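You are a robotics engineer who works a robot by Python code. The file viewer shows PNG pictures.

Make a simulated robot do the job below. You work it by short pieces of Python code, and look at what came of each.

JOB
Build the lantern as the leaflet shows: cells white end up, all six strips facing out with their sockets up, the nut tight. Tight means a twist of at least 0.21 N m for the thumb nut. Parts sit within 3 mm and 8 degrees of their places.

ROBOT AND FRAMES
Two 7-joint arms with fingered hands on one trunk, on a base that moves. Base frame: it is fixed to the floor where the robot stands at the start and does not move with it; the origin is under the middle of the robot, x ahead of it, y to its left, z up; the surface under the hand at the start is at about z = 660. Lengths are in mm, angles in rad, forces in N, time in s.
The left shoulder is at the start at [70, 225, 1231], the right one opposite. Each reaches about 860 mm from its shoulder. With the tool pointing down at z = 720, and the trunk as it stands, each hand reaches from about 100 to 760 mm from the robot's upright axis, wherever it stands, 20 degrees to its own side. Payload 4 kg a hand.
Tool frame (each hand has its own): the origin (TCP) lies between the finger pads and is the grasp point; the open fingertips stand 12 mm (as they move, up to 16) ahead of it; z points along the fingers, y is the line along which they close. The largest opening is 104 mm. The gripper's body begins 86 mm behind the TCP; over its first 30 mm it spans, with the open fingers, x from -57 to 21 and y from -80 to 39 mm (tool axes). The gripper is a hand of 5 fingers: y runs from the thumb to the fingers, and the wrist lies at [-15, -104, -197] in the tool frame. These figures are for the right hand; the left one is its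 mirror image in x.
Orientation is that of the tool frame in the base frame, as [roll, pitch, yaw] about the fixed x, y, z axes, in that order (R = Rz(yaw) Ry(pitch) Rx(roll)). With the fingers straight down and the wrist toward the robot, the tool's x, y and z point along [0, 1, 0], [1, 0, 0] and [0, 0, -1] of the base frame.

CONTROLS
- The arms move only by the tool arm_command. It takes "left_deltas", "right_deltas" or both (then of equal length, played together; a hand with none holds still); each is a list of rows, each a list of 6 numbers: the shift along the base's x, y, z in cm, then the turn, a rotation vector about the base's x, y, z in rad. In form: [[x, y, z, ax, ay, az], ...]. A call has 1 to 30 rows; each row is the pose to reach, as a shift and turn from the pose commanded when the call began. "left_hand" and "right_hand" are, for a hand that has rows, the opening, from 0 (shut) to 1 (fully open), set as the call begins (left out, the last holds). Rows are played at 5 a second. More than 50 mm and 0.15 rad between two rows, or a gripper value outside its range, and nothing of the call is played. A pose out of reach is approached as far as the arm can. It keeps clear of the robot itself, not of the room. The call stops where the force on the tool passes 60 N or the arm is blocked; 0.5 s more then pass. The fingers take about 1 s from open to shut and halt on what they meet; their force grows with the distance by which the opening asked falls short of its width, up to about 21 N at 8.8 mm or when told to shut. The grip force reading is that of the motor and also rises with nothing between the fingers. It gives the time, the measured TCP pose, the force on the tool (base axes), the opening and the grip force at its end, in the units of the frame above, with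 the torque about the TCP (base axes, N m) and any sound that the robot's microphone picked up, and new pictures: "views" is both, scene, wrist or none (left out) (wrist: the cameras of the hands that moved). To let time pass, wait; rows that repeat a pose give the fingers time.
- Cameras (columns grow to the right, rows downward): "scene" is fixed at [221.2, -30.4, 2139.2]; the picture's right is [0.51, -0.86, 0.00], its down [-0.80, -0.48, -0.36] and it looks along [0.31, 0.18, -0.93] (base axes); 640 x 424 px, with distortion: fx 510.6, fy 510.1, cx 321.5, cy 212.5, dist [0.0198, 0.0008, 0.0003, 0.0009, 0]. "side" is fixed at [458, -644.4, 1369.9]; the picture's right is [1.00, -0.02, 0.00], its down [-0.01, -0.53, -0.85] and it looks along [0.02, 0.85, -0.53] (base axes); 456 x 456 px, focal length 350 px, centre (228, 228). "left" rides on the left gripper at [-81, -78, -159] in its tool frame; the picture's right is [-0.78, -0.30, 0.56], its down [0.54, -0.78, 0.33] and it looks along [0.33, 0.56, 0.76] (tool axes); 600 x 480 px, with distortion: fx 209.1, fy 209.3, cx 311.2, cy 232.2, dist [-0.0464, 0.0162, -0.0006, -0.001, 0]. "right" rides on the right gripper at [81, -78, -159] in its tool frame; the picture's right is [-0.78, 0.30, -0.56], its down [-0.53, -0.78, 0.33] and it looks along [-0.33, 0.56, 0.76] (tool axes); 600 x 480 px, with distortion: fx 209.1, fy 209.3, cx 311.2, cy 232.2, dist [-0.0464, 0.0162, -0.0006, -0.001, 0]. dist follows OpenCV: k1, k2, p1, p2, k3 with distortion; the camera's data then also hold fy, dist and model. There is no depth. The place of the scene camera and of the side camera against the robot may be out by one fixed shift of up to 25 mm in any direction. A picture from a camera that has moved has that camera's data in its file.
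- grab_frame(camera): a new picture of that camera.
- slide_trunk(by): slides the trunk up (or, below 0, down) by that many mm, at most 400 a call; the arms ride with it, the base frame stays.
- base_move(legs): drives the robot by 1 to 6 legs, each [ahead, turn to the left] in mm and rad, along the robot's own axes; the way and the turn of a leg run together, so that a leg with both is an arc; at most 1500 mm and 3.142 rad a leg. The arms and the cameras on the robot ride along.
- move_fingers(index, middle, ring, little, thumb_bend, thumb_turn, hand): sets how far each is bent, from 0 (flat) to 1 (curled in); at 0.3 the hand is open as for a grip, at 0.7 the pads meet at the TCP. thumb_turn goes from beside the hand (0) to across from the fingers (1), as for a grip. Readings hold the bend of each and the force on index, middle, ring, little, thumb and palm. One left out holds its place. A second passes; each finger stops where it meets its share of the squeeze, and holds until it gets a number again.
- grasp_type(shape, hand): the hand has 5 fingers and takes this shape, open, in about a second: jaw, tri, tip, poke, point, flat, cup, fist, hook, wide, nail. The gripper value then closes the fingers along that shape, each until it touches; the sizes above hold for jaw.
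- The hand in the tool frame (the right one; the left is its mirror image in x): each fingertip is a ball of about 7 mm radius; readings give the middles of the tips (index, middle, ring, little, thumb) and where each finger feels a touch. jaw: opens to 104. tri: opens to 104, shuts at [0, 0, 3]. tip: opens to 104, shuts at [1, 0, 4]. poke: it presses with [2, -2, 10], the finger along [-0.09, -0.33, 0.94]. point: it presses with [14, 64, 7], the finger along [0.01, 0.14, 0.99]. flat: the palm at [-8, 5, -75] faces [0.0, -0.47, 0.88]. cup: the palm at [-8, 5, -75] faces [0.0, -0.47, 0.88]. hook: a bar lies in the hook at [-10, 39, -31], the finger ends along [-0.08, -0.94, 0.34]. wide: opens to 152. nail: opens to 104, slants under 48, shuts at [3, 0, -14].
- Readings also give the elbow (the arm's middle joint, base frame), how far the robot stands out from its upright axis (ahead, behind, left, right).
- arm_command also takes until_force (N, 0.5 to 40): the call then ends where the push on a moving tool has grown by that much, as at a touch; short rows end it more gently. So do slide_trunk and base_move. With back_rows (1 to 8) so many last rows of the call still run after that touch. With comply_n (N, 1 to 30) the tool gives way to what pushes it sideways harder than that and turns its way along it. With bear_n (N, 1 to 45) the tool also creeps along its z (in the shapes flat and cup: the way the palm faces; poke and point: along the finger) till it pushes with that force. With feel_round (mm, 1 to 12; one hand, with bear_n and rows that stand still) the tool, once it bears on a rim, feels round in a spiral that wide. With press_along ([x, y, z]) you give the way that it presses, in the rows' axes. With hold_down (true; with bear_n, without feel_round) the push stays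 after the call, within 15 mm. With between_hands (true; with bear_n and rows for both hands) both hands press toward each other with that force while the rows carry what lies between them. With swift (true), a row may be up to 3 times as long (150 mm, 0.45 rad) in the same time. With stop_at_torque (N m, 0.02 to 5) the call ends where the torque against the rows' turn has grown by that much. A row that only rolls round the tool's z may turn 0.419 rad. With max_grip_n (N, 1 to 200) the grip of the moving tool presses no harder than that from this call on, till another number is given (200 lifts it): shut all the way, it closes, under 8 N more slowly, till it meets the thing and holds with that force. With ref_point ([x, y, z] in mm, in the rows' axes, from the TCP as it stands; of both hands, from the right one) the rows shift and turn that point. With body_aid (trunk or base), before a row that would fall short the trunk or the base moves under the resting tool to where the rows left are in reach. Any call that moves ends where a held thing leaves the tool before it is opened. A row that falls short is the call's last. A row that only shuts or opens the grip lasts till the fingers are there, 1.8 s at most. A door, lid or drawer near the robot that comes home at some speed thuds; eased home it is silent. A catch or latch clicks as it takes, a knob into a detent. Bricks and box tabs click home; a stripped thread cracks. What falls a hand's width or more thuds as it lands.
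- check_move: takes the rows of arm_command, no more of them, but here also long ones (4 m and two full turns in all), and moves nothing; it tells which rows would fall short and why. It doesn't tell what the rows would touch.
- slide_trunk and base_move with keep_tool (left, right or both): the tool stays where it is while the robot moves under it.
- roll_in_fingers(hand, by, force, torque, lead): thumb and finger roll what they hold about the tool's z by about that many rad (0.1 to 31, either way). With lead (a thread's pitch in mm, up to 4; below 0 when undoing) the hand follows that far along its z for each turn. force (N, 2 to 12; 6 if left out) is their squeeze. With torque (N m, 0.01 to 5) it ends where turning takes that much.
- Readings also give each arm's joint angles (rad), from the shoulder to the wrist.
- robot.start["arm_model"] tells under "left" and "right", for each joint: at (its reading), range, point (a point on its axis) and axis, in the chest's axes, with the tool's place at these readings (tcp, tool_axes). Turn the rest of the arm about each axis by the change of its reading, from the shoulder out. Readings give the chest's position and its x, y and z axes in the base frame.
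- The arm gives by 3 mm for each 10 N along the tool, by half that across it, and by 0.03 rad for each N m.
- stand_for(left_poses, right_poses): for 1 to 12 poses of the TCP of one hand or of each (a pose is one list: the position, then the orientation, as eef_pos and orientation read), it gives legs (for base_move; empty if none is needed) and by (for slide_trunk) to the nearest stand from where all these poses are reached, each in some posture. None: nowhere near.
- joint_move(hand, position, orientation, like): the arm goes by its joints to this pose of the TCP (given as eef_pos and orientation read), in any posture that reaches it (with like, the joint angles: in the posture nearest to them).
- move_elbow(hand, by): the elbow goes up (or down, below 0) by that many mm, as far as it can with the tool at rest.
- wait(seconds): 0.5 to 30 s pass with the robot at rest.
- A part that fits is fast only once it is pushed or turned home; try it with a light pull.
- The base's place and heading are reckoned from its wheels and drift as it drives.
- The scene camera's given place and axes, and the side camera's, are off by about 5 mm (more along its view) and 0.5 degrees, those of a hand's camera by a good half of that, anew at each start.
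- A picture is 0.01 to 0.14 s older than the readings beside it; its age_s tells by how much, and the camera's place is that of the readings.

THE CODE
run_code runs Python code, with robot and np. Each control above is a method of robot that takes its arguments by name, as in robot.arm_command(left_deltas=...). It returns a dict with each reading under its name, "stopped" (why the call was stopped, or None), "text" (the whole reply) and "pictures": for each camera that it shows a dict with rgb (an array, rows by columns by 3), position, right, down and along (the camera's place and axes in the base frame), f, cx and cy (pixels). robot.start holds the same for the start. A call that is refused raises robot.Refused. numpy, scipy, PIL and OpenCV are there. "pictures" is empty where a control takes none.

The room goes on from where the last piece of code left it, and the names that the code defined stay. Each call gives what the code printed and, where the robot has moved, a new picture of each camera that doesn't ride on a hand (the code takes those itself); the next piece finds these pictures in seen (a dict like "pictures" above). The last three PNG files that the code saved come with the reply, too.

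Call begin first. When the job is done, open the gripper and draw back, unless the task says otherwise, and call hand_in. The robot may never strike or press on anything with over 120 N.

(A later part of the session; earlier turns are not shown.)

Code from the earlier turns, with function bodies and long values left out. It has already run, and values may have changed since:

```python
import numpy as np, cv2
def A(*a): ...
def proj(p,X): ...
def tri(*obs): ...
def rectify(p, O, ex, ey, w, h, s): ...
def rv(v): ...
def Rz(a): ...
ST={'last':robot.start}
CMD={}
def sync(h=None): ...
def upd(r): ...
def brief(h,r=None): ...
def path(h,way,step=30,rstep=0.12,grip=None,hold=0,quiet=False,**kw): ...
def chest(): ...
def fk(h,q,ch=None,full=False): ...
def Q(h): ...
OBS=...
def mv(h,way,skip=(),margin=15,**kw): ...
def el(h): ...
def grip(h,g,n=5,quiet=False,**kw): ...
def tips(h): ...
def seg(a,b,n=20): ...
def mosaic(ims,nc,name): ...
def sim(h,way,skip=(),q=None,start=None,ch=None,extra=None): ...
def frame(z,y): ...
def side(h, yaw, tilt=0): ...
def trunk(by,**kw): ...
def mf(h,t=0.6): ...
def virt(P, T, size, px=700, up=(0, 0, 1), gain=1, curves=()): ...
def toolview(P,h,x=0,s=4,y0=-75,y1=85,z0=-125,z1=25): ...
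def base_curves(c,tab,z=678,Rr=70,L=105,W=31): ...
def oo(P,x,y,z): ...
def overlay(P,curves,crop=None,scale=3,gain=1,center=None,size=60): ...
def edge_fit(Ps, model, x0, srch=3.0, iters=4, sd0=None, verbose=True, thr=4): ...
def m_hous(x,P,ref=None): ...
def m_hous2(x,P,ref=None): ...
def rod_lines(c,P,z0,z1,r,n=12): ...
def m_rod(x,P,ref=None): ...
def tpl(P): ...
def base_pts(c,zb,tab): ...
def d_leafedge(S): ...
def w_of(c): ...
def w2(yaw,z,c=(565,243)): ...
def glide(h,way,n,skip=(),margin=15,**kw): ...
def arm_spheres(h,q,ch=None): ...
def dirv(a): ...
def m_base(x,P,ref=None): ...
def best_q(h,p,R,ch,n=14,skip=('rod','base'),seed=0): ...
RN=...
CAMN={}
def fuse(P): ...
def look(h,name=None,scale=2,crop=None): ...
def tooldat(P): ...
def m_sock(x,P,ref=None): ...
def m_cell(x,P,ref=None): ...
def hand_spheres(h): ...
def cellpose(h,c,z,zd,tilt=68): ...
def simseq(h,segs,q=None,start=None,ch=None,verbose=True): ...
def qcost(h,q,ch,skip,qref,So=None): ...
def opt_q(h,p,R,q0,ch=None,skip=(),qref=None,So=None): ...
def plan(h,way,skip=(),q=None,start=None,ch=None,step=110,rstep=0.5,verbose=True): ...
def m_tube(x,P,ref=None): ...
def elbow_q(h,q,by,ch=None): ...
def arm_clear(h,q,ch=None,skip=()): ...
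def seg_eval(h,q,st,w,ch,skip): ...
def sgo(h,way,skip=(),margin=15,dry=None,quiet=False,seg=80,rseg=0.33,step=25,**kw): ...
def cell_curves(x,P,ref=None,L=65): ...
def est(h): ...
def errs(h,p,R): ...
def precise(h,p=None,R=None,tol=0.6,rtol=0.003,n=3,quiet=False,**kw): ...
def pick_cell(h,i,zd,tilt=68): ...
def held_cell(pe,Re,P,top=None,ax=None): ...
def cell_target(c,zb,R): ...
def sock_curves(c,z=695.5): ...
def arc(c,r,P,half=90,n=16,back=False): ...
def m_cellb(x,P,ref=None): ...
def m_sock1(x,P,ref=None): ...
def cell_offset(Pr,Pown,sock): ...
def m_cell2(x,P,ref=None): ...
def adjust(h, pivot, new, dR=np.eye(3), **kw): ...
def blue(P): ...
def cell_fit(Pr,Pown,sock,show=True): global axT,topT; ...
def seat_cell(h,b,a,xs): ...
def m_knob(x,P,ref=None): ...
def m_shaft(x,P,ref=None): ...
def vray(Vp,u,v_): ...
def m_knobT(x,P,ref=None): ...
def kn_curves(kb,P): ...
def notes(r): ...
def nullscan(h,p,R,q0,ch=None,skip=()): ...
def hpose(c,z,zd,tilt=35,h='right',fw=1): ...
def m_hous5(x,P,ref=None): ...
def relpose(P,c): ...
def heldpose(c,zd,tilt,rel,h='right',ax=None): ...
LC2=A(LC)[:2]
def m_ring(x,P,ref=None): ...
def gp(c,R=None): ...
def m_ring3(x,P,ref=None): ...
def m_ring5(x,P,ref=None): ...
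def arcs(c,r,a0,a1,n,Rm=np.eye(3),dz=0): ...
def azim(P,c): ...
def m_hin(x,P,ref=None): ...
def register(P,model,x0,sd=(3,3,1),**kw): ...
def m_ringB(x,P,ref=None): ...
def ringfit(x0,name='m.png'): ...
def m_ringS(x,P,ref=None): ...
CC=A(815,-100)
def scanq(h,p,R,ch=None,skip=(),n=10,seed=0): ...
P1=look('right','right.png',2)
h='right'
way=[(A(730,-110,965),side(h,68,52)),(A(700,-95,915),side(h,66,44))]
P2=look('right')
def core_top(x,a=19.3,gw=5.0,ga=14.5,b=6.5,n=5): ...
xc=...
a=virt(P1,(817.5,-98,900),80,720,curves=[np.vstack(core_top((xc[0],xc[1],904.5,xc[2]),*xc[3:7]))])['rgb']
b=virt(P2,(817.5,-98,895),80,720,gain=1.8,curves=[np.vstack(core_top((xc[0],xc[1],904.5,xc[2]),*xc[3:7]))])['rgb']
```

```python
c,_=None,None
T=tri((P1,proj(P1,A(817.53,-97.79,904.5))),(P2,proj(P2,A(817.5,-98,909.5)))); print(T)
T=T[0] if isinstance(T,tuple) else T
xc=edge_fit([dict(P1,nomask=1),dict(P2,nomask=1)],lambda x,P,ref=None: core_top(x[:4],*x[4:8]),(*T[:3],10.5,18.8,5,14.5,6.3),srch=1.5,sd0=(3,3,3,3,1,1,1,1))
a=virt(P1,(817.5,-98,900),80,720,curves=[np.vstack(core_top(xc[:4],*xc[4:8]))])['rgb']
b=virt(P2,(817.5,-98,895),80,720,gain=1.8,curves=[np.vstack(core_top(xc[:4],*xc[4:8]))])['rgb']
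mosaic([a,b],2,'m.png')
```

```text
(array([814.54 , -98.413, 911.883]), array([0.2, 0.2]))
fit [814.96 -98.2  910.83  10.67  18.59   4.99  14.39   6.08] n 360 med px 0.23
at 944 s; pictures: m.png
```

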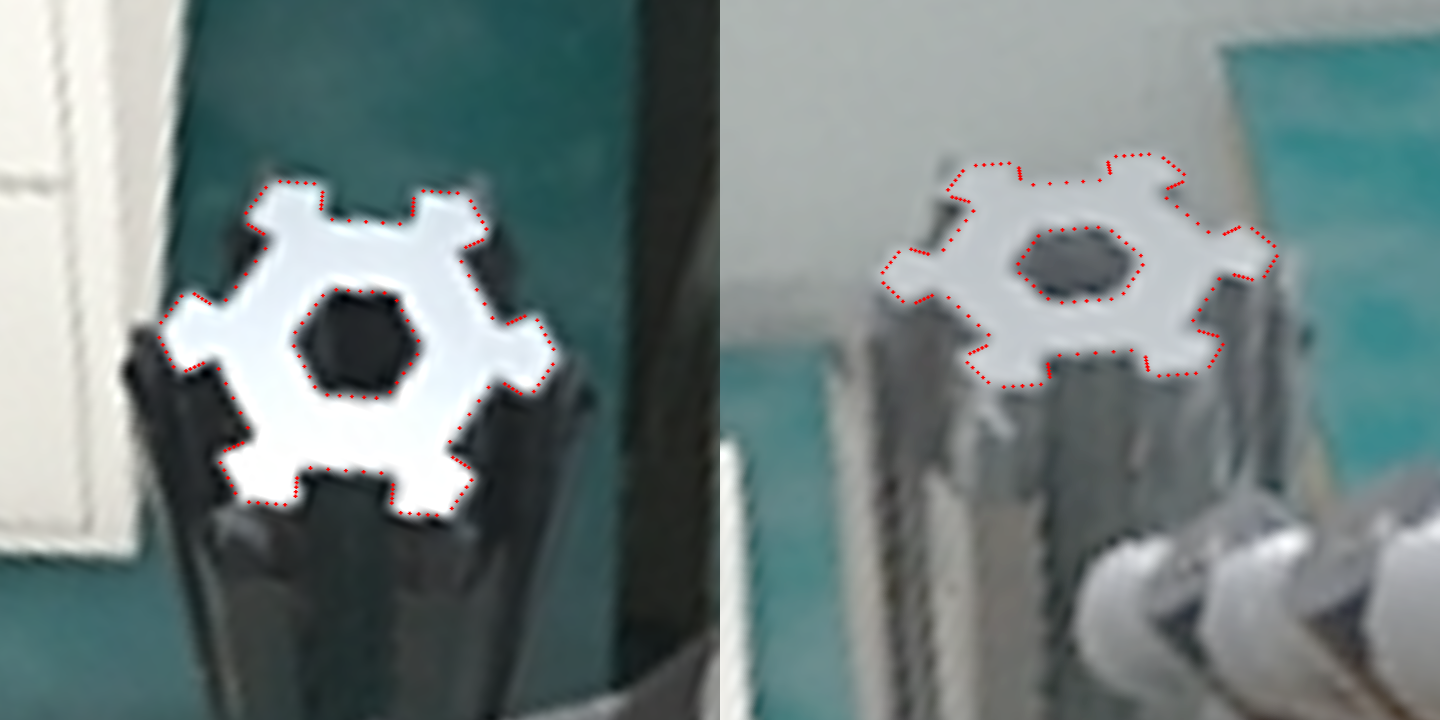

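```python
h='right'
CC=xc[:2].copy(); CZ=910.5; CPH=10.7
OBS['core']=(tuple(CC),27,911)
TL=58
def cpose(c,ztop,zd,tilt=None,d=27):
    R=side(h,zd,TL if tilt is None else tilt); return (A(c[0],c[1],ztop-d)-R[:,2]*3.3+R[:,0]*0.5,R)
print(ST['last']['chest position'])
d=(Q(h),CMD[h],None)
for w in [(A(720,-100,965),side(h,60,52)),cpose(CC,CZ+80,40.7),cpose(CC,CZ,40.7),cpose(CC,CZ+40,40.7),cpose((700,20),CZ+60,60)]:
    d=sgo(h,[w],skip=('core',),dry=d[:3])
q1=d[0]
for up in (100,200,280):
    print('== up',up)
    ch=A(ST['last']['chest position'])+A(0,0,up)
    st=(d[1][0]+A(0,0,up),d[1][1]); dd=(q1,st,ch)
    try:
        for w in [cpose((620,140),1360,70),cpose(LC2,1360,73.7),cpose(LC2,1200,73.7),cpose(LC2,1006,73.7)]:
            dd=sgo(h,[w],skip=('core',),dry=dd[:3])
    except Exception as e: print(e)
```

```text
[0.3, 0.6, 1144.0]
dry [ 720. -100.  965.] (72.4, 'box') 0 elbow moves [] [ 1.39  0.59 -1.41  1.49 -2.39  0.99 -1.31] elbow [ 352. -391. 1097.] arm/body 148 279
dry [814. -99. 967.] (89.0, 'box') 0.0 elbow moves [] [ 1.48  0.19 -1.43  0.84 -2.41  1.12 -1.29] elbow [ 397. -266. 1118.] arm/body 161 239
dry [814. -99. 887.] (53.9, 'box') 0 elbow moves [] [ 1.37  0.16 -1.47  0.77 -2.48  0.99 -1.22] elbow [ 393. -256. 1080.] arm/body 121 231
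dry [814. -99. 927.] (63.4, 'box') 0 elbow moves [] [ 1.43  0.18 -1.45  0.82 -2.45  1.06 -1.26] elbow [ 395. -263. 1099.] arm/body 143 236
dry [699.  19. 947.] (81.6, 'box') 0 elbow moves [] [ 1.42  0.28 -1.47  1.38 -2.45  1.19 -1.2 ] elbow [ 390. -296. 1099.] arm/body 144 247
== up 100
The truth value of an array with more than one element is ambiguous. Use a.any() or a.all()
== up 200
The truth value of an array with more than one element is ambiguous. Use a.any() or a.all()
== up 280
The truth value of an array with more than one element is ambiguous. Use a.any() or a.all()
at 944 s; pictures: none, as the robot has not moved
```

```python
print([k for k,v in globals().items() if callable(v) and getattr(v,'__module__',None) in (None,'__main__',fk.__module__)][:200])
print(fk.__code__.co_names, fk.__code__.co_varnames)
for nm in ('chest','CH'):
    if nm in globals(): print(nm, globals()[nm]() if callable(globals()[nm]) else globals()[nm])
```

```text
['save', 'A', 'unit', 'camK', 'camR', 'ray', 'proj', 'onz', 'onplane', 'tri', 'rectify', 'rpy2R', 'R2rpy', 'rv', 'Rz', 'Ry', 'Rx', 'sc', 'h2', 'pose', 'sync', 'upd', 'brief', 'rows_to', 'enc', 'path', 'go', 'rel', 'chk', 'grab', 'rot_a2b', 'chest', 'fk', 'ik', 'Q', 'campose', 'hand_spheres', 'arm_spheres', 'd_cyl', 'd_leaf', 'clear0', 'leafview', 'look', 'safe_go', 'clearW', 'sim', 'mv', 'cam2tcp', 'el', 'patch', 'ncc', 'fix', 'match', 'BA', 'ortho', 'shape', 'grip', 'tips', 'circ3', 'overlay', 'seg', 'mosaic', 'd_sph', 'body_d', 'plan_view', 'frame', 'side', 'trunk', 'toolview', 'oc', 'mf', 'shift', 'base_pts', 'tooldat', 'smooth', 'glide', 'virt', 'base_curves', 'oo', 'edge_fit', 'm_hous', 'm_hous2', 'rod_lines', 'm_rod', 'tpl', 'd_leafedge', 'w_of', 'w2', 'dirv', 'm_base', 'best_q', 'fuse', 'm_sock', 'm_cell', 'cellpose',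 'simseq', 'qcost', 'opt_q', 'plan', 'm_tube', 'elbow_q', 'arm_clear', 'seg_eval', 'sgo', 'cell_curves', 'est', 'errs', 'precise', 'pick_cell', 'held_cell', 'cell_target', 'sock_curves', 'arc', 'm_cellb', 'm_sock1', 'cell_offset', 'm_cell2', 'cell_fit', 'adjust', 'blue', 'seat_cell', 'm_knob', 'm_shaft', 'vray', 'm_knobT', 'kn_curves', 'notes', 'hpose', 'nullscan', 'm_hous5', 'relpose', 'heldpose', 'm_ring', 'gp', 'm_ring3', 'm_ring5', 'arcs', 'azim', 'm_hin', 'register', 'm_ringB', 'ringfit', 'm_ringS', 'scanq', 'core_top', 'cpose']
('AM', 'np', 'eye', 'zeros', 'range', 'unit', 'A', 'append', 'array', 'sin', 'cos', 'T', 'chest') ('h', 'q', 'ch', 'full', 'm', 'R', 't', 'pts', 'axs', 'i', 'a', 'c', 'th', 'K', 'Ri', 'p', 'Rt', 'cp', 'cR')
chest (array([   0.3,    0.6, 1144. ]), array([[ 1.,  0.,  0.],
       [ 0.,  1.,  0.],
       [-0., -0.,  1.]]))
at 944 s; pictures: none, as the robot has not moved
```

```python
def chup(up): 
    c=chest(); return (c[0]+A(0,0,up),c[1])
for up in (100,200,280):
    print('== up',up)
    st=(d[1][0]+A(0,0,up),d[1][1]); dd=(q1,st,chup(up))
    for w in [cpose((620,140),1360,70),cpose(LC2,1360,73.7),cpose(LC2,1200,73.7),cpose(LC2,1006,73.7)]:
        dd=sgo(h,[w],skip=('core',),dry=dd[:3])
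```

```text
== up 100
dry [ 620.  139. 1336.] (156.1, 'rod') 0 elbow moves [] [ 1.9  -0.03 -1.21  1.13 -2.07  1.51 -1.47] elbow [ 379. -195. 1358.] arm/body 400 197
dry [ 571.  243. 1336.] (233.5, 'rod') 0 elbow moves [] [ 1.96 -0.29 -1.21  0.94 -2.07  1.48 -1.44] elbow [ 355. -112. 1369.] arm/body 368 166
dry [ 571.  243. 1176.] (84.7, 'rod') 0 elbow moves [] [ 1.68 -0.19 -1.41  1.27 -2.26  1.38 -1.18] elbow [ 388. -143. 1283.] arm/body 239 198
dry [571. 243. 982.] (21.1, 'rod') 0 elbow moves [] [ 1.38 -0.19 -1.67  1.25 -2.54  1.17 -0.98] elbow [ 384. -144. 1181.] arm/body 111 195
== up 200
dry [ 620.  139. 1336.] (187.9, 'rod') 0 elbow moves [] [ 1.73  0.04 -1.3   1.35 -2.19  1.44 -1.32] elbow [ 396. -219. 1401.] arm/body 400 220
dry [ 571.  243. 1336.] (233.5, 'rod') 0 elbow moves [] [ 1.77 -0.22 -1.31  1.19 -2.2   1.44 -1.28] elbow [ 381. -134. 1411.] arm/body 368 191
dry [ 571.  243. 1176.] (84.7, 'rod') 0 elbow moves [] [ 1.51 -0.18 -1.53  1.31 -2.42  1.29 -1.08] elbow [ 391. -147. 1326.] arm/body 239 201
dry [571. 243. 982.] (21.1, 'rod') 0 elbow moves [25] [ 1.28 -0.25 -1.88  1.08 -2.61  0.98 -0.84] elbow [ 370. -125. 1247.] arm/body 111 180
== up 280
dry [ 620.  139. 1336.] (223.5, 'rod') 0 elbow moves [] [ 1.6   0.07 -1.38  1.44 -2.3   1.37 -1.23] elbow [ 400. -230. 1436.] arm/body 400 228
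dry [ 571.  243. 1336.] (233.5, 'rod') 0 elbow moves [] [ 1.62 -0.19 -1.4   1.28 -2.32  1.39 -1.18] elbow [ 390. -143. 1443.] arm/body 368 200
dry [ 571.  243. 1176.] (84.7, 'rod') 0 elbow moves [] [ 1.37 -0.18 -1.61  1.27 -2.55  1.21 -1.03] elbow [ 384. -146. 1359.] arm/body 239 195
dry [571. 243. 982.] (21.1, 'rod') 0.0 elbow moves [25, 24] [ 1.14 -0.34 -2.03  0.82 -2.67  0.81 -0.76] elbow [ 343.  -97. 1289.] arm/body 111 153
at 944 s; pictures: none, as the robot has not moved
```

```python
h='right'
grip(h,0.72,n=2,quiet=True)
sgo(h,[(A(720,-100,965),side(h,60,52)),cpose(CC,CZ+75,40.7)],margin=15)
precise(h,*cpose(CC,CZ+50,40.7),margin=5)
r=mv(h,[cpose(CC,CZ,40.7)],margin=3,until_force=2,step=8,hold=1); print(r['stopped'])
P=look('right')
CD=(18.6,5,14.4,6.1)
def m_core4(x,P,ref=None): return core_top(x[:4],*CD)
x=edge_fit([dict(P,nomask=1)],m_core4,(*CC,CZ,CPH),srch=2.5,sd0=(3,3,0.7,3))
pe,Re=P['pose']; T=tips(h)@Re.T+pe
n=dirv(CPH-60); t=dirv(CPH+30)
for k in (0,1,4): print(k,'lat %.1f fwd %.1f z %.1f'%((T[k]-x[:3])@n,(T[k]-x[:3])@t,T[k][2]-x[2]))
mosaic([virt(P,x[:3]-A(0,0,15),130,900,gain=1.4,curves=[np.vstack(m_core4(x,P)),T[0],T[1],T[4]])['rgb']],1,'m.png')
```

```text
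R t=948 p [814.3, -98.4, 959.7] F [-0.7, 0.5, -0.4] T [0.02, -0.01, 0.0] gap 76.6 grip 0.0 ff [0.2, 0.1, 0.0, 0.0, 0.0, 0.0]  
  q [ 1.473  0.185 -1.428  0.838 -2.417  1.11  -1.286] elbow [396.3, -264.3, 1114.6] out [861.0, 270.0, 486.0, 339.0] chest z 1144.0 clear (np.float64(37.80126528855635), 'core')
precise right 2 [814.  -99.1 936.6] err [-0.21  0.29 -0.44] [ 0.1  -0.11 -0.09]
R t=953 p [813.7, -98.6, 887.7] F [0.5, 0.2, -0.3] T [-0.03, -0.02, -0.04] gap 76.6 grip 0.0 ff [0.0, 0.0, 0.1, 0.0, 0.1, 0.1]  
None
fit [815.46 -98.09 911.92  10.59] n 180 med px 0.01
0 lat 42.9 fwd 8.4 z -23.3
1 lat 44.0 fwd -7.0 z -32.2
4 lat -46.6 fwd 0.4 z -26.7
at 953 s; pictures: scene, side, m.png
```

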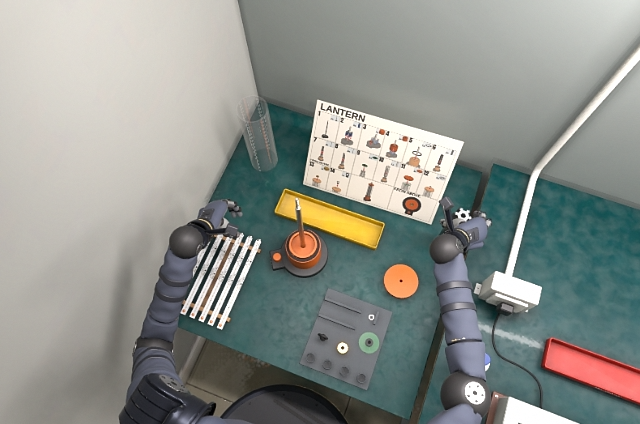

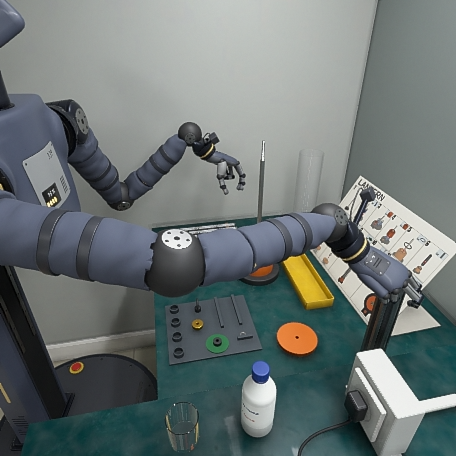

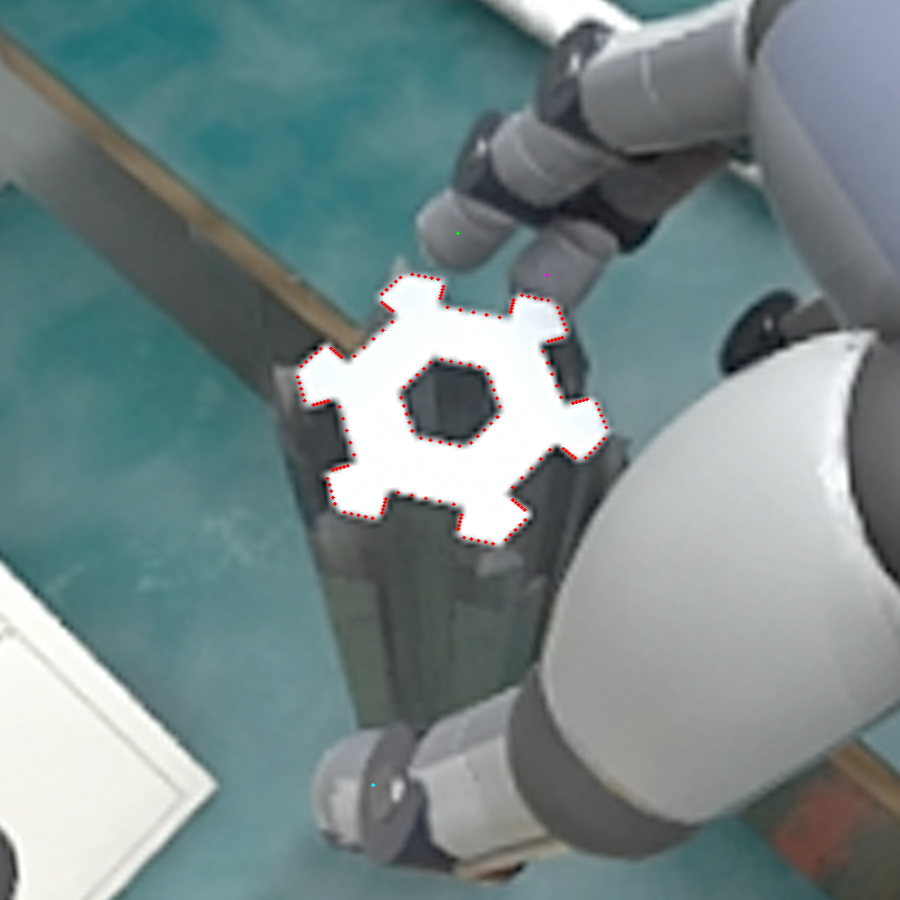

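```python
h='right'
p0,R0=CMD[h]
path(h,[(p0+n*1.0-t*0.5,R0)],quiet=True,hold=1)
grip(h,0.25,n=8,max_grip_n=6); print(ST['last'].get('right_touch'))
grip(h,0.25,n=4,max_grip_n=14); print(tips(h)[[0,1,4]],ST['last'].get('right_touch'))
P=look('right')
def m_core6(x,P,ref=None): return core_top(x[:6],*CD)
x=edge_fit([dict(P,nomask=1)],m_core4,x,srch=3,sd0=(3,3,0.7,3))
pe,Re=P['pose']; T=tips(h)@Re.T+pe
for k in (0,1,4): print(k,'lat %.1f fwd %.1f z %.1f'%((T[k]-x[:3])@n,(T[k]-x[:3])@t,T[k][2]-x[2]))
Pd=look('side')
mosaic([virt(P,x[:3]-A(0,0,15),130,720,gain=1.4,curves=[np.vstack(m_core4(x,P)),T[0],T[1],T[4]])['rgb']],1,'m.png')
xcore0=x.copy(); Pcore0=P
```

```text
R t=956 p [811.9, -100.7, 885.8] F [0.8, -0.9, 0.6] T [-0.01, 0.0, -0.04] gap 38.4 grip 5.8 ff [3.1, 3.5, 0.1, 0.1, 5.9, 0.0]  
[[9.2, 18.9, 3.8], [-9.4, 19.7, 3.7], None, None, [-1.3, -27.0, -0.8]]
R t=957 p [812.0, -101.0, 885.6] F [0.8, -1.5, -0.1] T [-0.07, -0.05, -0.02] gap 37.3 grip 13.8 ff [7.4, 8.0, 0.1, 0.0, 16.4, 0.0]  
[[  8.6  24.3   3.8]
 [ -8.9  25.4   4.6]
 [ -0.4 -27.5   3.2]] [[9.0, 20.8, 3.9], [-8.7, 20.2, 4.0], None, None, [0.3, -26.8, -2.6]]
fit [815.89 -97.91 911.56   3.48] n 102 med px 0.50
0 lat 24.5 fwd 5.7 z -24.2
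1 lat 25.6 fwd -8.7 z -34.2
4 lat -27.3 fwd -2.2 z -28.6
at 957 s; pictures: scene, side, m.png
```

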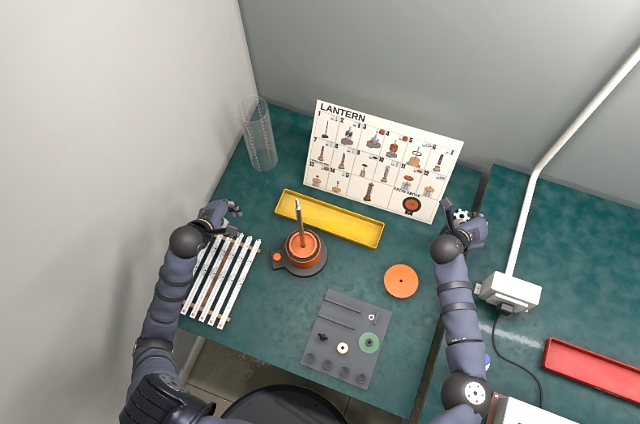

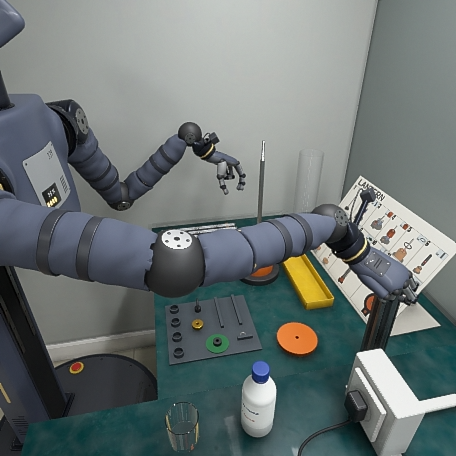

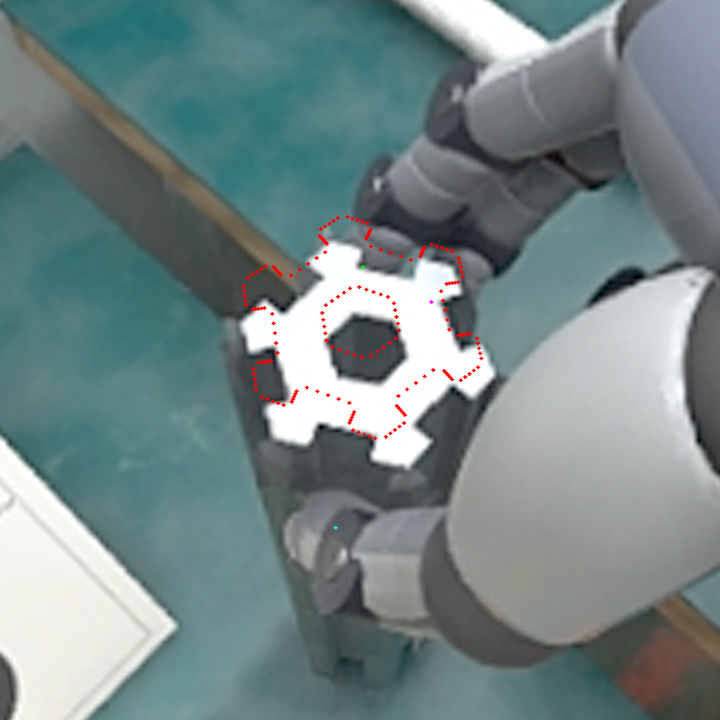

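```python
h='right'
def white_center(P,c,r=30,thr=225):
    im=rectify(P,A(c)-A(r,r,0),A(1,0,0),A(0,1,0),2*r,2*r,4); m=(im.min(2)>thr); 
    yy,xx=np.nonzero(m); return A(c[0]-r+xx.mean()/4,c[1]-r+yy.mean()/4,c[2]),m.sum()/16
c,ar=white_center(P,(815,-98,911)); print(c,ar)
x=edge_fit([dict(P,nomask=1)],m_core4,(*c,CPH),srch=2,sd0=(3,3,0.7,3))
print('rel',relpose(P,x[:3]))
sync(h); p0,R0=CMD[h]
path(h,[(p0+A(0,0,30),R0)],step=5,hold=3)
print(mf(h,1.0), tips(h)[[0,1,4]],ST['last'].get('right_touch'))
P=look('right')
x=edge_fit([dict(P,nomask=1)],m_core4,x+A(0,0,30,0),srch=3,sd0=(3,3,1.5,3)); print('rel',relpose(P,x[:3]))
Pd=look('side'); Ps=look('scene')
def core_lines(top,bot,ph,r=26.2,n=30):
    return [np.linspace(A(top)+dirv(ph+30+60*k)*r-A(0,0,15),A(bot)+dirv(ph+30+60*k)*r,n) for k in range(6)]
cl=core_lines(x[:3],x[:3]-A(0,0,250),x[3])
mosaic([virt(P,x[:3]-A(0,0,40),130,720,gain=1.4,curves=[np.vstack(m_core4(x,P)),np.vstack(cl)])['rgb'],virt(Pd,x[:3]-A(0,0,125),300,720,gain=1.4,curves=[np.vstack(cl)])['rgb']],2,'m.png')
```

```text
[811.302 -95.892 911.   ] 740.6875
fit [810.99 -95.69 912.01  11.99] n 180 med px 0.02
rel [ 15.004  -4.962 -21.373]
R t=960 p [813.2, -101.1, 917.7] F [0.4, -0.1, -6.8] T [-0.04, -0.03, 0.04] gap 36.8 grip 14.0 ff [6.9, 7.0, 0.1, 0.0, 16.5, 0.0]  
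[-0.02  0.02 -6.54] [[  8.6  24.3   3.8]
 [-10.   23.8   3.5]
 [  0.  -28.2   2.9]] [[8.9, 19.3, 4.0], [-9.8, 20.1, 4.2], None, None, [-1.4, -26.9, -2.3]]
fit [810.85 -97.31 941.56  12.47] n 180 med px 0.00
rel [ 13.904  -4.526 -20.042]
at 961 s; pictures: scene, side, m.png
```

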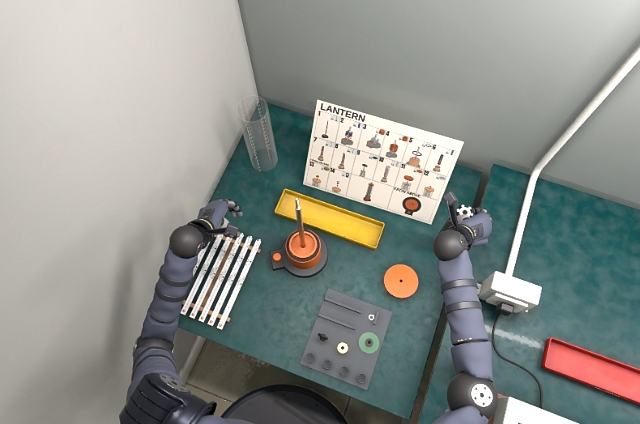

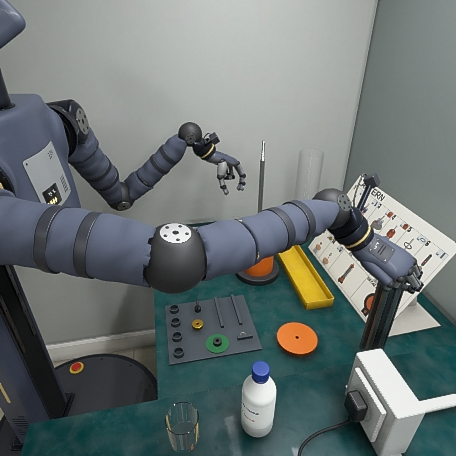

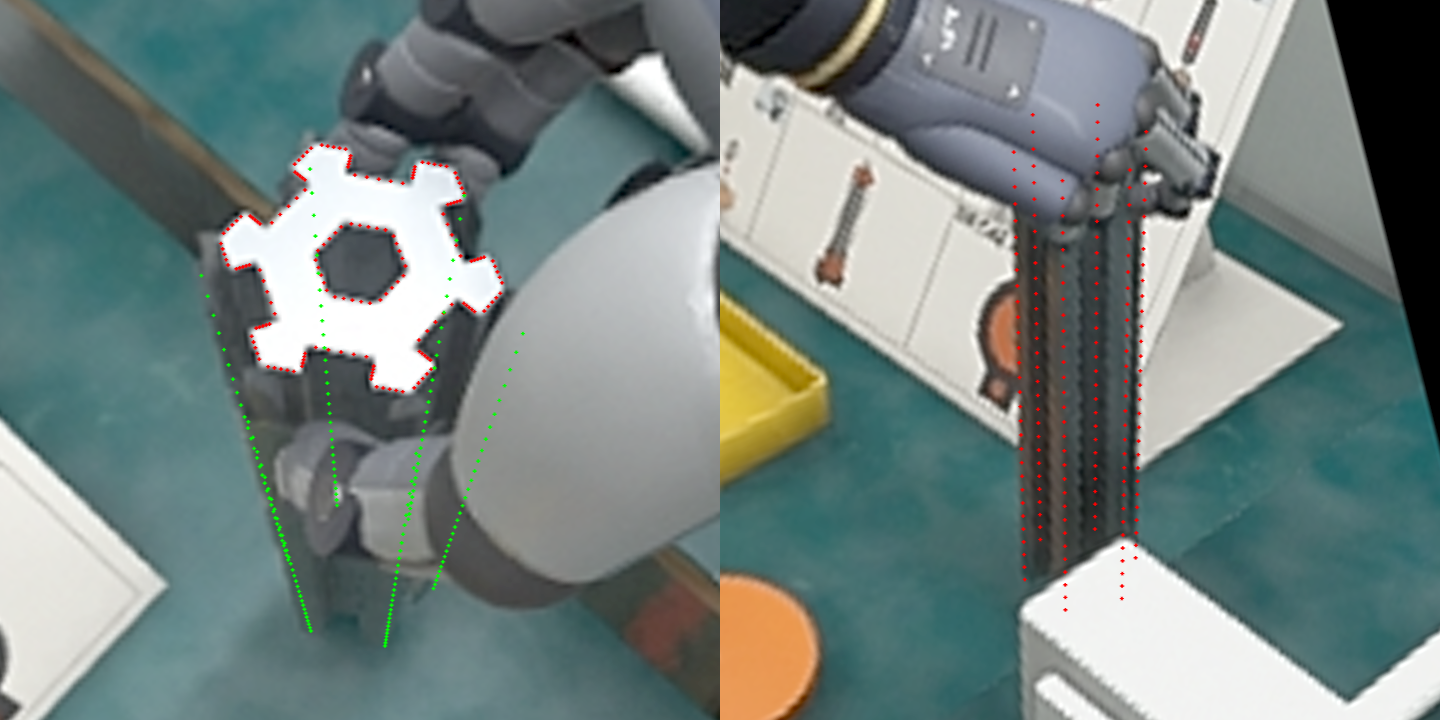

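```python
h='right'
grip(h,0.2,n=2,max_grip_n=18)
del OBS['core']
CREL=relpose(P,x[:3]); Rc0=P['pose'][1].copy(); PH0=x[3]
def corepose(top,ph):
    R=Rz(ph-PH0)@Rc0; return (A(top)-R@CREL,R)
sgo(h,[corepose((790,-97,990),PH0),corepose((680,-20,1040),PH0+15)],step=18)
print(sim('left',[CMD['left']])[:2])
r=trunk(150); sync('left'); sync('right'); brief('left'); brief('right'); el('left')
P=look('right'); pe,Re=P['pose']
x=edge_fit([dict(P,nomask=1)],m_core4,(*(pe+Re@CREL),PH0+15),srch=3,sd0=(3,3,1.5,3)); print('rel',relpose(P,x[:3]))
Pl=look('left','left.png',2)
```

```text
R t=961 p [813.3, -101.2, 917.5] F [-0.3, -0.5, -6.7] T [-0.06, 0.0, 0.01] gap 36.5 grip 18.0 ff [9.1, 8.4, 0.0, 0.1, 21.2, 0.0]  
R t=965 p [684.4, -22.7, 1017.2] F [0.6, -0.7, -6.6] T [-0.03, -0.02, 0.0] gap 35.7 grip 17.9 ff [8.7, 9.3, 0.1, 0.1, 23.6, 0.0]  
  q [ 1.539  0.386 -1.424  1.524 -2.356  1.34  -1.178] elbow [383.3, -332.7, 1137.6] out [727.0, 270.0, 486.0, 400.0] chest z 1142.9 clear (np.float64(182.1561475859167), 'bottle')
((64.1, 'lwall'), 0.0)
trunk [1.5, -0.4, 1291.4] None
L t=967 p [499.5, 400.4, 1032.2] F [0.7, -0.1, -0.2] T [0.02, 0.01, 0.01] gap 40.2 grip 0.1 ff [0.0, 0.0, 0.0, 0.0, 0.0, 0.0]  
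R t=967 p [685.9, -23.4, 1167.1] F [-0.9, 0.0, -6.6] T [-0.07, 0.06, 0.0] gap 35.0 grip 17.8 ff [8.2, 9.4, 0.0, 0.0, 24.1, 0.0]  
  q [ 0.141  0.513  0.342  2.087  0.49  -1.607  0.665] elbow [128.6, 391.2, 1015.2] out [727.0, 270.0, 485.0, 400.0] chest z 1291.4 clear (np.float64(63.55047389105138), 'lwall')
fit [ 683.04  -19.46 1191.05   26.95] n 180 med px 0.03
rel [ 14.203  -4.307 -19.543]
at 967 s; pictures: scene, side, left.png
```

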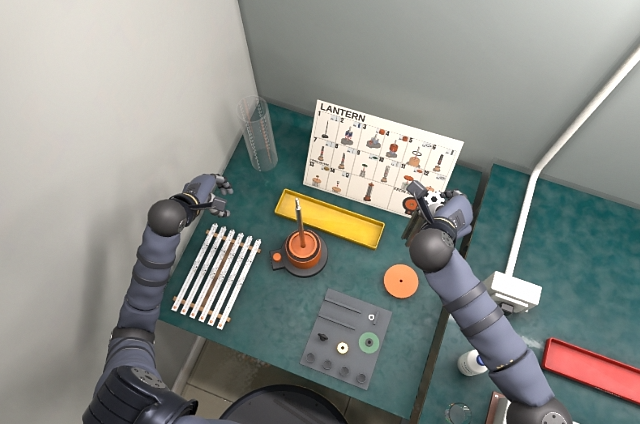

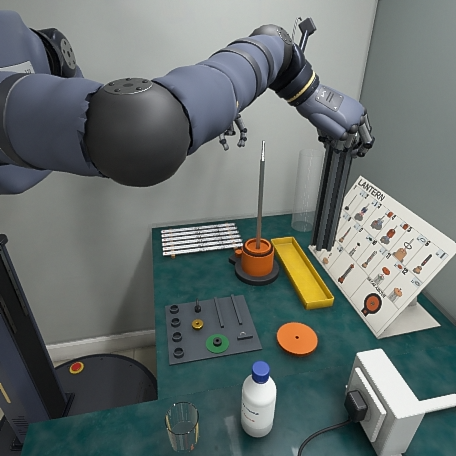

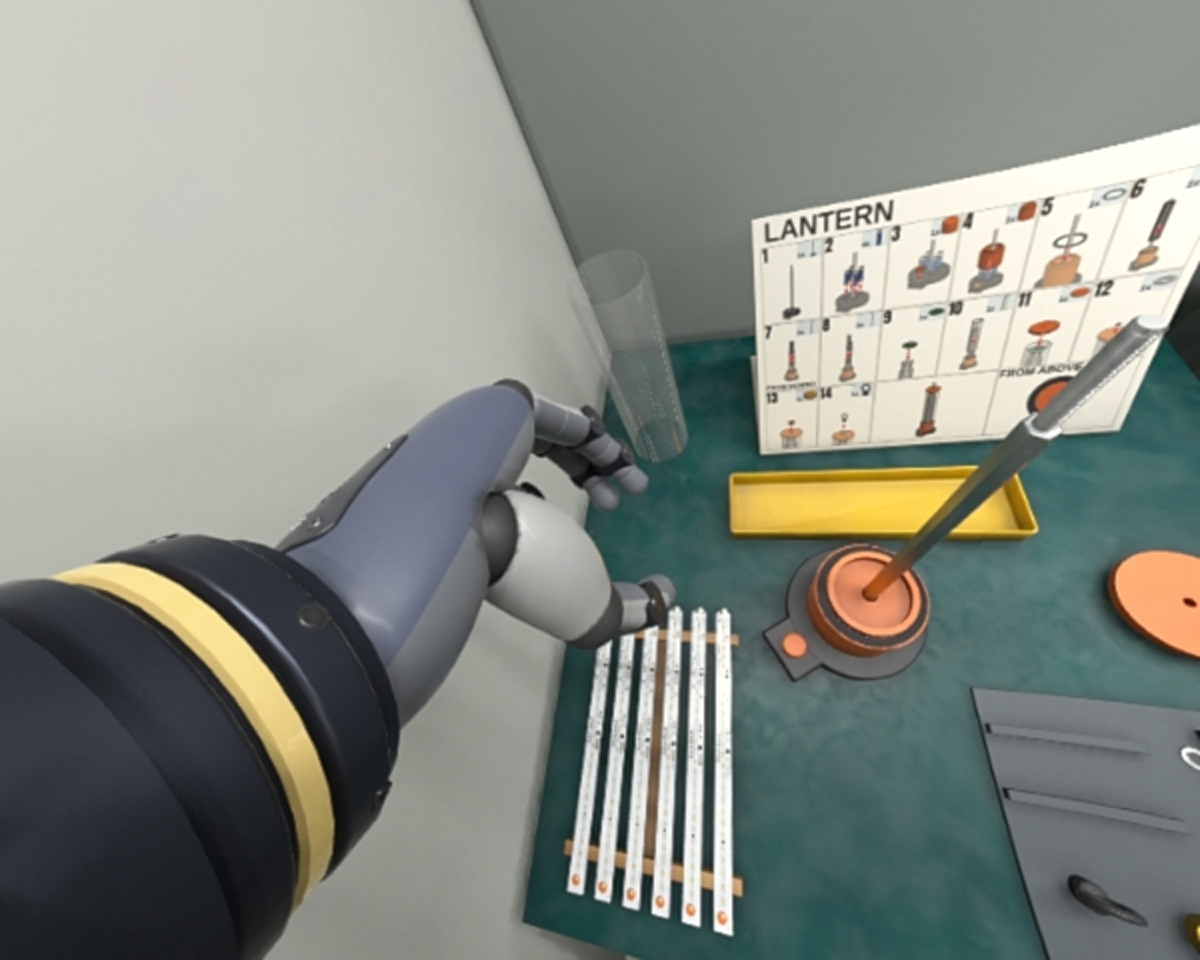

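```python
h='left'
print(Pl['position'], azim(Pl,LC2))
def hexc(c,ph,af): 
    r=af/2/np.cos(np.pi/6); pts=[A(c)+dirv(ph+30+60*k)*r for k in range(7)]
    return np.vstack([np.linspace(pts[k],pts[k+1],5) for k in range(6)])
a=virt(Pl,(571.3,243.2,1045),(40,60),600,gain=1.2)['rgb']
b=virt(Pl,(571.3,243.2,1045),(40,60),600,gain=1.2,curves=[hexc((571.3,243.2,1040),43.7,11.5)])['rgb']
mosaic([a,b],2,'m.png')
for tilt in (25,40):
  for zd in (-60,-75):
    for p in (A(520,400,1060),A(540,380,1060)):
        R=side('left',zd,tilt); cam=p+R@CAMN['left']
        m,e,q=sim('left',[(p,R)])
        Pv=dict(Pl); Rc=R@RN['left']; Pv.update(position=cam,right=Rc[:,0],down=Rc[:,1],along=Rc[:,2])
        print(tilt,zd,p,m,round(e,3),q.round(2),cam.round(),proj(Pv,A(571,243,1090)).round(),proj(Pv,A(571,243,1340)).round())
```

```text
[ 444.624  338.824 1210.345] 143.2915733763722
25 -60 [ 520.  400. 1060.] (3.4, 'lwall') 0.0 [ 0.13  0.29  0.73  1.84  1.14 -1.34  0.44] [ 397.  456. 1201.] [447. 279.] [2102. -418.]
25 -60 [ 540.  380. 1060.] (26.6, 'lwall') 0.0 [ 0.16  0.27  0.66  1.84  1.08 -1.3   0.47] [ 417.  436. 1201.] [440. 286.] [ 4068. -1187.]
25 -75 [ 520.  400. 1060.] (-33.5, 'lwall') 0.0 [ 0.23  0.41  0.69  1.61  1.32 -1.51  0.26] [ 416.  486. 1201.] [427. 249.] [1055. -140.]
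25 -75 [ 540.  380. 1060.] (-10.4, 'lwall') 0.0 [ 0.27  0.38  0.63  1.61  1.27 -1.47  0.28] [ 436.  466. 1201.] [424. 258.] [1488. -352.]
40 -60 [ 520.  400. 1060.] (26.3, 'lwall') 0.0 [ 0.15  0.38  0.62  1.92  0.94 -1.42  0.52] [ 417.  422. 1224.] [475. 260.] [ 475166. -263303.]
40 -60 [ 540.  380. 1060.] (49.5, 'lwall') 0.0 [ 0.19  0.36  0.55  1.92  0.88 -1.39  0.55] [ 437.  402. 1224.] [464. 271.] [ 27415824. -15843238.]
40 -75 [ 520.  400. 1060.] (-9.3, 'lwall') 0.0 [ 0.23  0.48  0.6   1.73  1.16 -1.52  0.3 ] [ 426.  447. 1224.] [451. 228.] [ 14449. -10138.]
40 -75 [ 540.  380. 1060.] (13.9, 'lwall') 0.0 [ 0.27  0.46  0.53  1.72  1.11 -1.49  0.33] [ 446.  427. 1224.] [444. 240.] [ 76356. -55667.]
at 967 s; pictures: m.png
```

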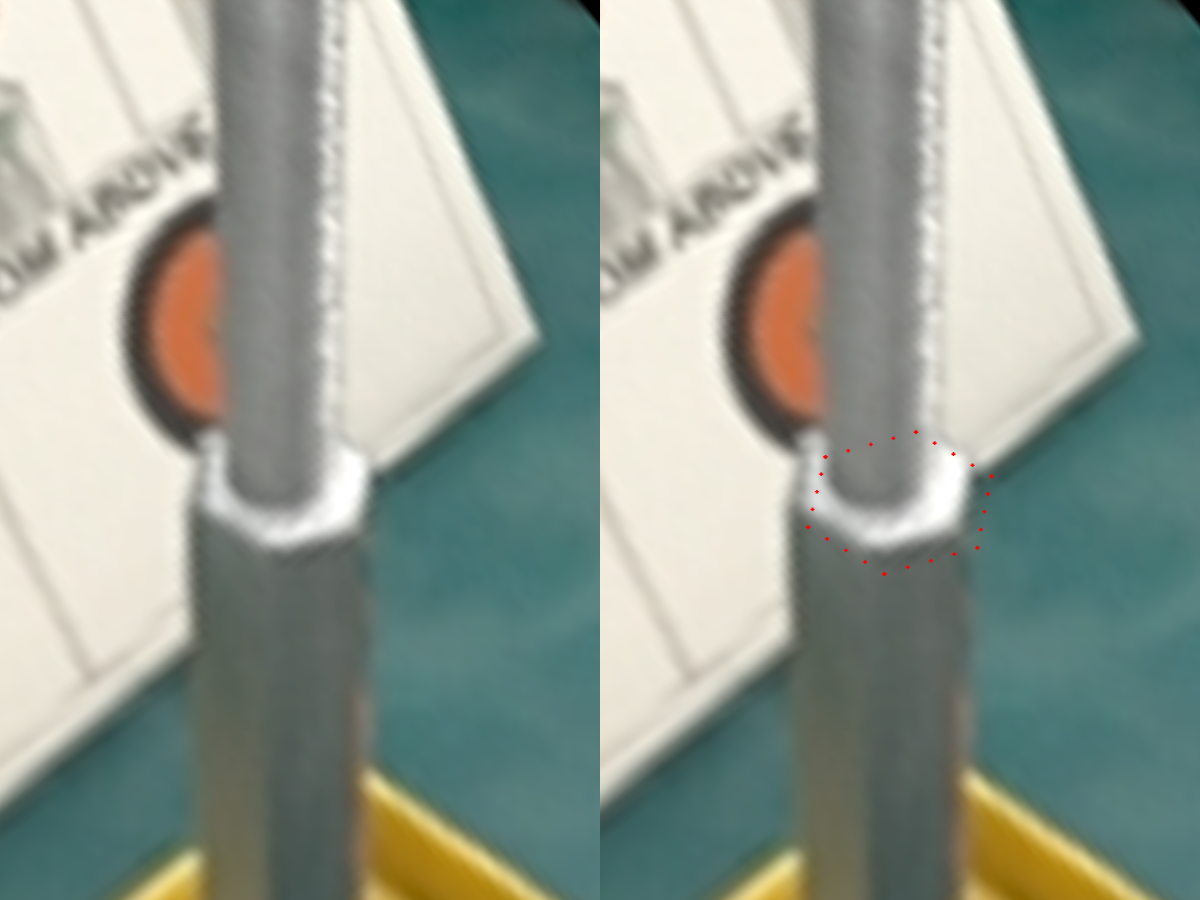

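```python
sgo('left',[(A(535,380,995),side('left',-52,42))])
h='right'
CREL=relpose(P,x[:3]); Rc0=P['pose'][1].copy(); PH0=x[3]
RODT=A(571.3,243.2)
way=[corepose((640,100,1365),38),corepose((*RODT,1365),43.7)]
sgo(h,way,dry=(Q(h),CMD[h],None))
sgo(h,way,step=18)
upd(robot.wait(seconds=1))
P=look('right'); pe,Re=P['pose']
x=edge_fit([dict(P,nomask=1)],m_core4,(*(pe+Re@CREL),43.7),srch=3,sd0=(3,3,1.5,3)); print('rel',relpose(P,x[:3]))
Pl=look('left'); Pd=look('side')
cl=np.vstack(core_lines(x[:3],x[:3]-A(0,0,250),x[3]))
mosaic([virt(p,(*RODT,1130),(160,260),560,gain=1.3,curves=[cl,seg((*RODT,1000),(*RODT,1091.5))])['rgb'] for p in (Pl,Pd)],2,'m.png')
```

```text
L t=970 p [535.9, 380.6, 998.2] F [0.3, 0.2, 0.4] T [0.0, -0.02, 0.0] gap 40.2 grip 0.2 ff [0.1, 0.0, 0.0, 0.0, 0.0, 0.0]  
  q [ 0.052  0.271  0.515  1.934  0.723 -1.206  0.59 ] elbow [105.5, 321.6, 978.7] out [727.0, 270.0, 492.0, 400.0] chest z 1291.6 clear (np.float64(76.42215094617615), 'lwall')
dry [ 575.  240. 1341.] (215.0, 'arm') 0 elbow moves [] [ 1.88 -0.26 -1.26  1.06 -2.13  1.48 -1.34] elbow [ 369. -123. 1393.] arm/body 368 177
R t=978 p [573.7, 240.4, 1340.7] F [0.8, -0.6, -6.5] T [-0.08, 0.01, 0.03] gap 35.2 grip 18.2 ff [7.8, 10.7, 0.1, 0.0, 29.3, 0.1]  
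  q [ 2.035 -0.216 -1.499  1.084 -1.871  1.319 -1.262] elbow [358.0, -132.4, 1437.6] out [626.0, 270.0, 492.0, 308.0] chest z 1293.0 clear (np.float64(233.59000268834143), 'rod')
fit [ 569.12  242.8  1364.23   44.33] n 176 med px 0.24
rel [ 13.25   -4.545 -19.701]
at 979 s; pictures: scene, side, m.png
```

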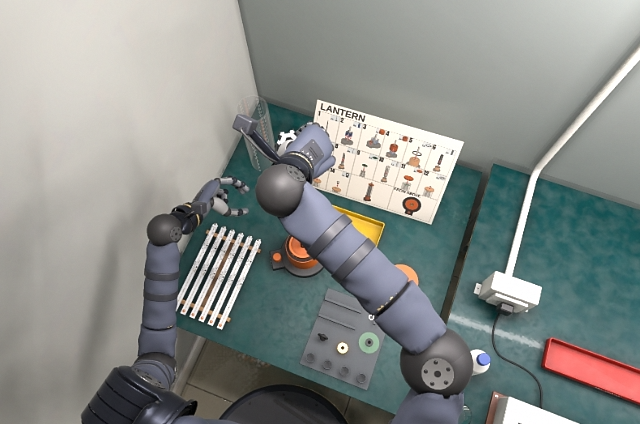

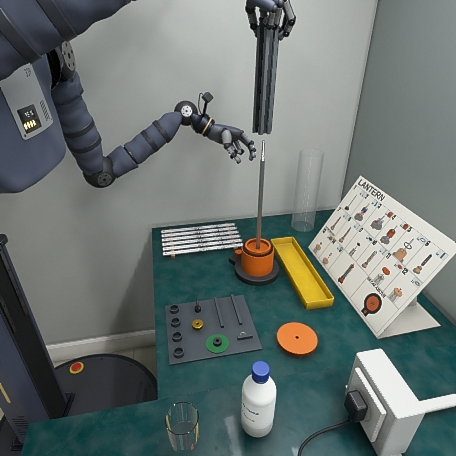

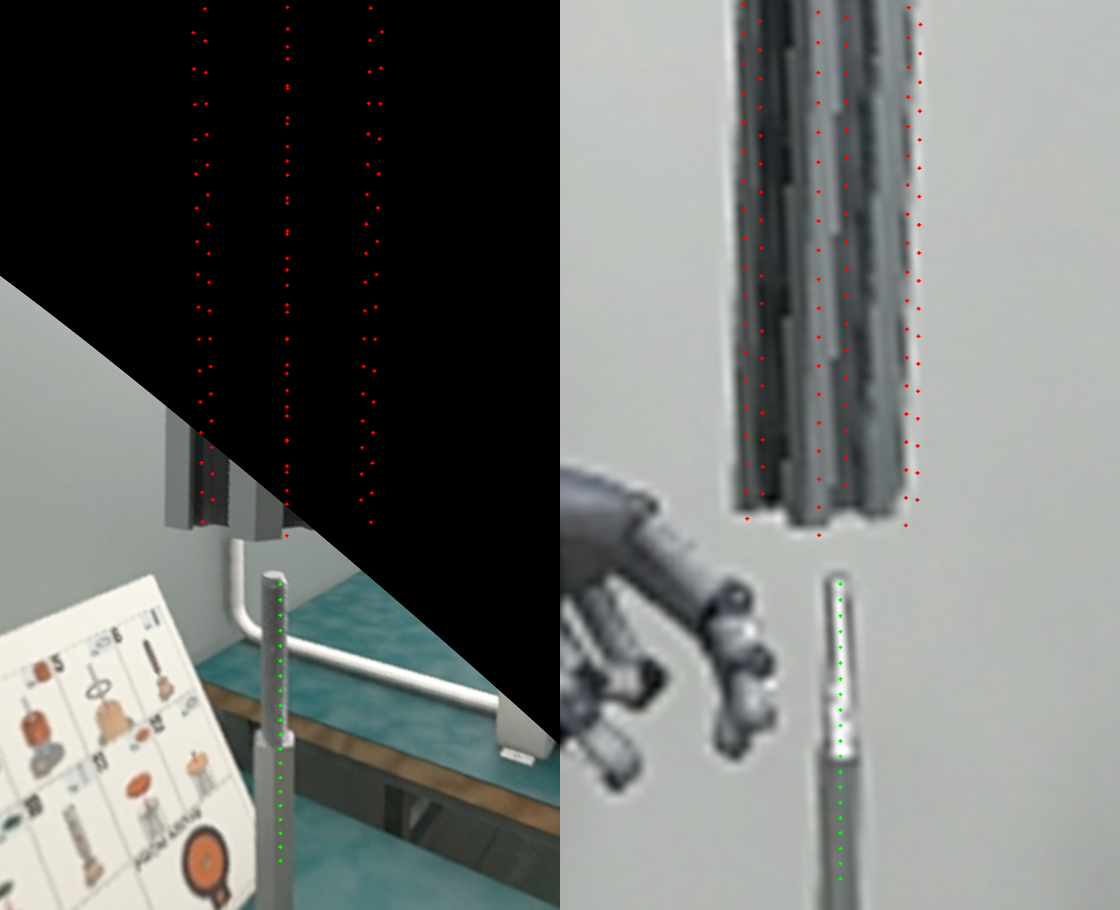

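```python
h='left'
def viewof(h,p,R):
    Pv=dict(Pl if h=='left' else P); Rc=R@RN[h]; Pv.update(position=p+R@CAMN[h],right=Rc[:,0],down=Rc[:,1],along=Rc[:,2]); return Pv
best=[]
for tilt in (10,22,35):
  for zd in (-50,-62):
    for roll in (0,-20,20):
      for p in (A(545,365,1040),A(545,365,1090)):
        R=side('left',zd,tilt); R=rv(dirv(zd)*np.radians(roll))@R
        m,e,q=sim('left',[(p,R)])
        Pv=viewof(h,p,R); u=[proj(Pv,A(571,243,z)).round() for z in (1020,1090,1200)]
        if m[0]>40 and e<0.01 and u[2][0]<590 and u[2][1]>5: print(tilt,zd,roll,p,m,q.round(2),Pv['position'].round(),u)
```

```text
10 -50 0 [ 545.  365. 1040.] (60.5, 'lwall') [ 0.05  0.09  0.66  1.84  1.17 -0.99  0.45] [ 393.  424. 1147.] [array([380., 332.]), array([435., 307.]), array([563., 249.])]
10 -50 0 [ 545.  365. 1090.] (60.5, 'lwall') [ 0.1   0.12  0.67  1.95  1.08 -1.07  0.61] [ 393.  424. 1197.] [array([348., 346.]), array([394., 325.]), array([496., 279.])]
10 -50 -20 [ 545.  365. 1040.] (55.6, 'lwall') [ 0.13  0.11  0.68  1.87  0.97 -1.25  0.87] [ 425.  451. 1168.] [array([364., 329.]), array([422., 329.]), array([583., 329.])]
10 -50 -20 [ 545.  365. 1090.] (55.6, 'lwall') [ 0.19  0.15  0.68  1.96  0.93 -1.35  0.99] [ 425.  451. 1218.] [array([332., 329.]), array([379., 329.]), array([494., 328.])]
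10 -50 20 [ 545.  365. 1040.] (61.3, 'lwall') [ 0.01  0.1   0.63  1.75  1.52 -0.83 -0.11] [ 369.  404. 1114.] [array([397., 328.]), array([438., 281.]), array([516., 191.])]
10 -50 20 [ 545.  365. 1090.] (61.3, 'lwall') [ 0.04  0.12  0.64  1.87  1.38 -0.86  0.1 ] [ 369.  404. 1164.] [array([370., 357.]), array([408., 315.]), array([478., 235.])]
22 -50 0 [ 545.  365. 1090.] (68.9, 'lwall') [ 0.13  0.2   0.61  2.01  0.89 -1.2   0.71] [ 409.  405. 1225.] [array([368., 338.]), array([411., 317.]), array([522., 263.])]
22 -50 -20 [ 545.  365. 1090.] (56.0, 'lwall') [ 0.25  0.26  0.61  1.96  0.85 -1.5   1.01] [ 448.  437. 1243.] [array([352., 321.]), array([396., 321.]), array([521., 320.])]
22 -50 20 [ 545.  365. 1040.] (73.9, 'lwall') [-0.03  0.14  0.57  1.89  1.19 -0.78  0.12] [ 378.  378. 1140.] [array([414., 320.]), array([455., 269.]), array([545., 156.])]
22 -50 20 [ 545.  365. 1090.] (73.9, 'lwall') [ 0.02  0.17  0.59  2.    1.07 -0.88  0.31] [ 378.  378. 1190.] [array([390., 350.]), array([425., 307.]), array([499., 214.])]
35 -50 0 [ 545.  365. 1090.] (77.0, 'lwall') [ 0.18  0.29  0.52  2.06  0.71 -1.35  0.78] [ 431.  379. 1248.] [array([389., 329.]), array([429., 308.]), array([552., 244.])]
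35 -50 -20 [ 545.  365. 1090.] (64.9, 'lwall') [ 0.32  0.36  0.51  1.94  0.77 -1.65  1.01] [ 476.  417. 1265.] [array([373., 312.]), array([414., 312.]), array([555., 312.])]
35 -50 20 [ 545.  365. 1040.] (81.1, 'lwall') [-0.03  0.16  0.51  2.02  0.8  -0.85  0.36] [ 393.  347. 1161.] [array([432., 311.]), array([472., 255.]), array([579., 102.])]
35 -50 20 [ 545.  365. 1090.] (81.1, 'lwall') [ 0.04  0.2   0.52  2.11  0.73 -0.99  0.49] [ 393.  347. 1211.] [array([411., 341.]), array([442., 297.]), array([519., 186.])]
35 -62 0 [ 545.  365. 1090.] (50.9, 'lwall') [ 0.21  0.39  0.53  1.93  0.96 -1.38  0.62] [ 436.  403. 1248.] [array([386., 309.]), array([422., 285.]), array([526., 217.])]
35 -62 20 [ 545.  365. 1040.] (59.6, 'lwall') [ 0.01  0.28  0.53  1.89  1.12 -0.95  0.15] [ 393.  379. 1161.] [array([420., 292.]), array([453., 239.]), array([533., 106.])]
35 -62 20 [ 545.  365. 1090.] (59.6, 'lwall') [ 0.07  0.32  0.55  1.98  1.05 -1.06  0.29] [ 393.  379. 1211.] [array([402., 321.]), array([428., 278.]), array([490., 176.])]
at 979 s; pictures: none, as the robot has not moved
```

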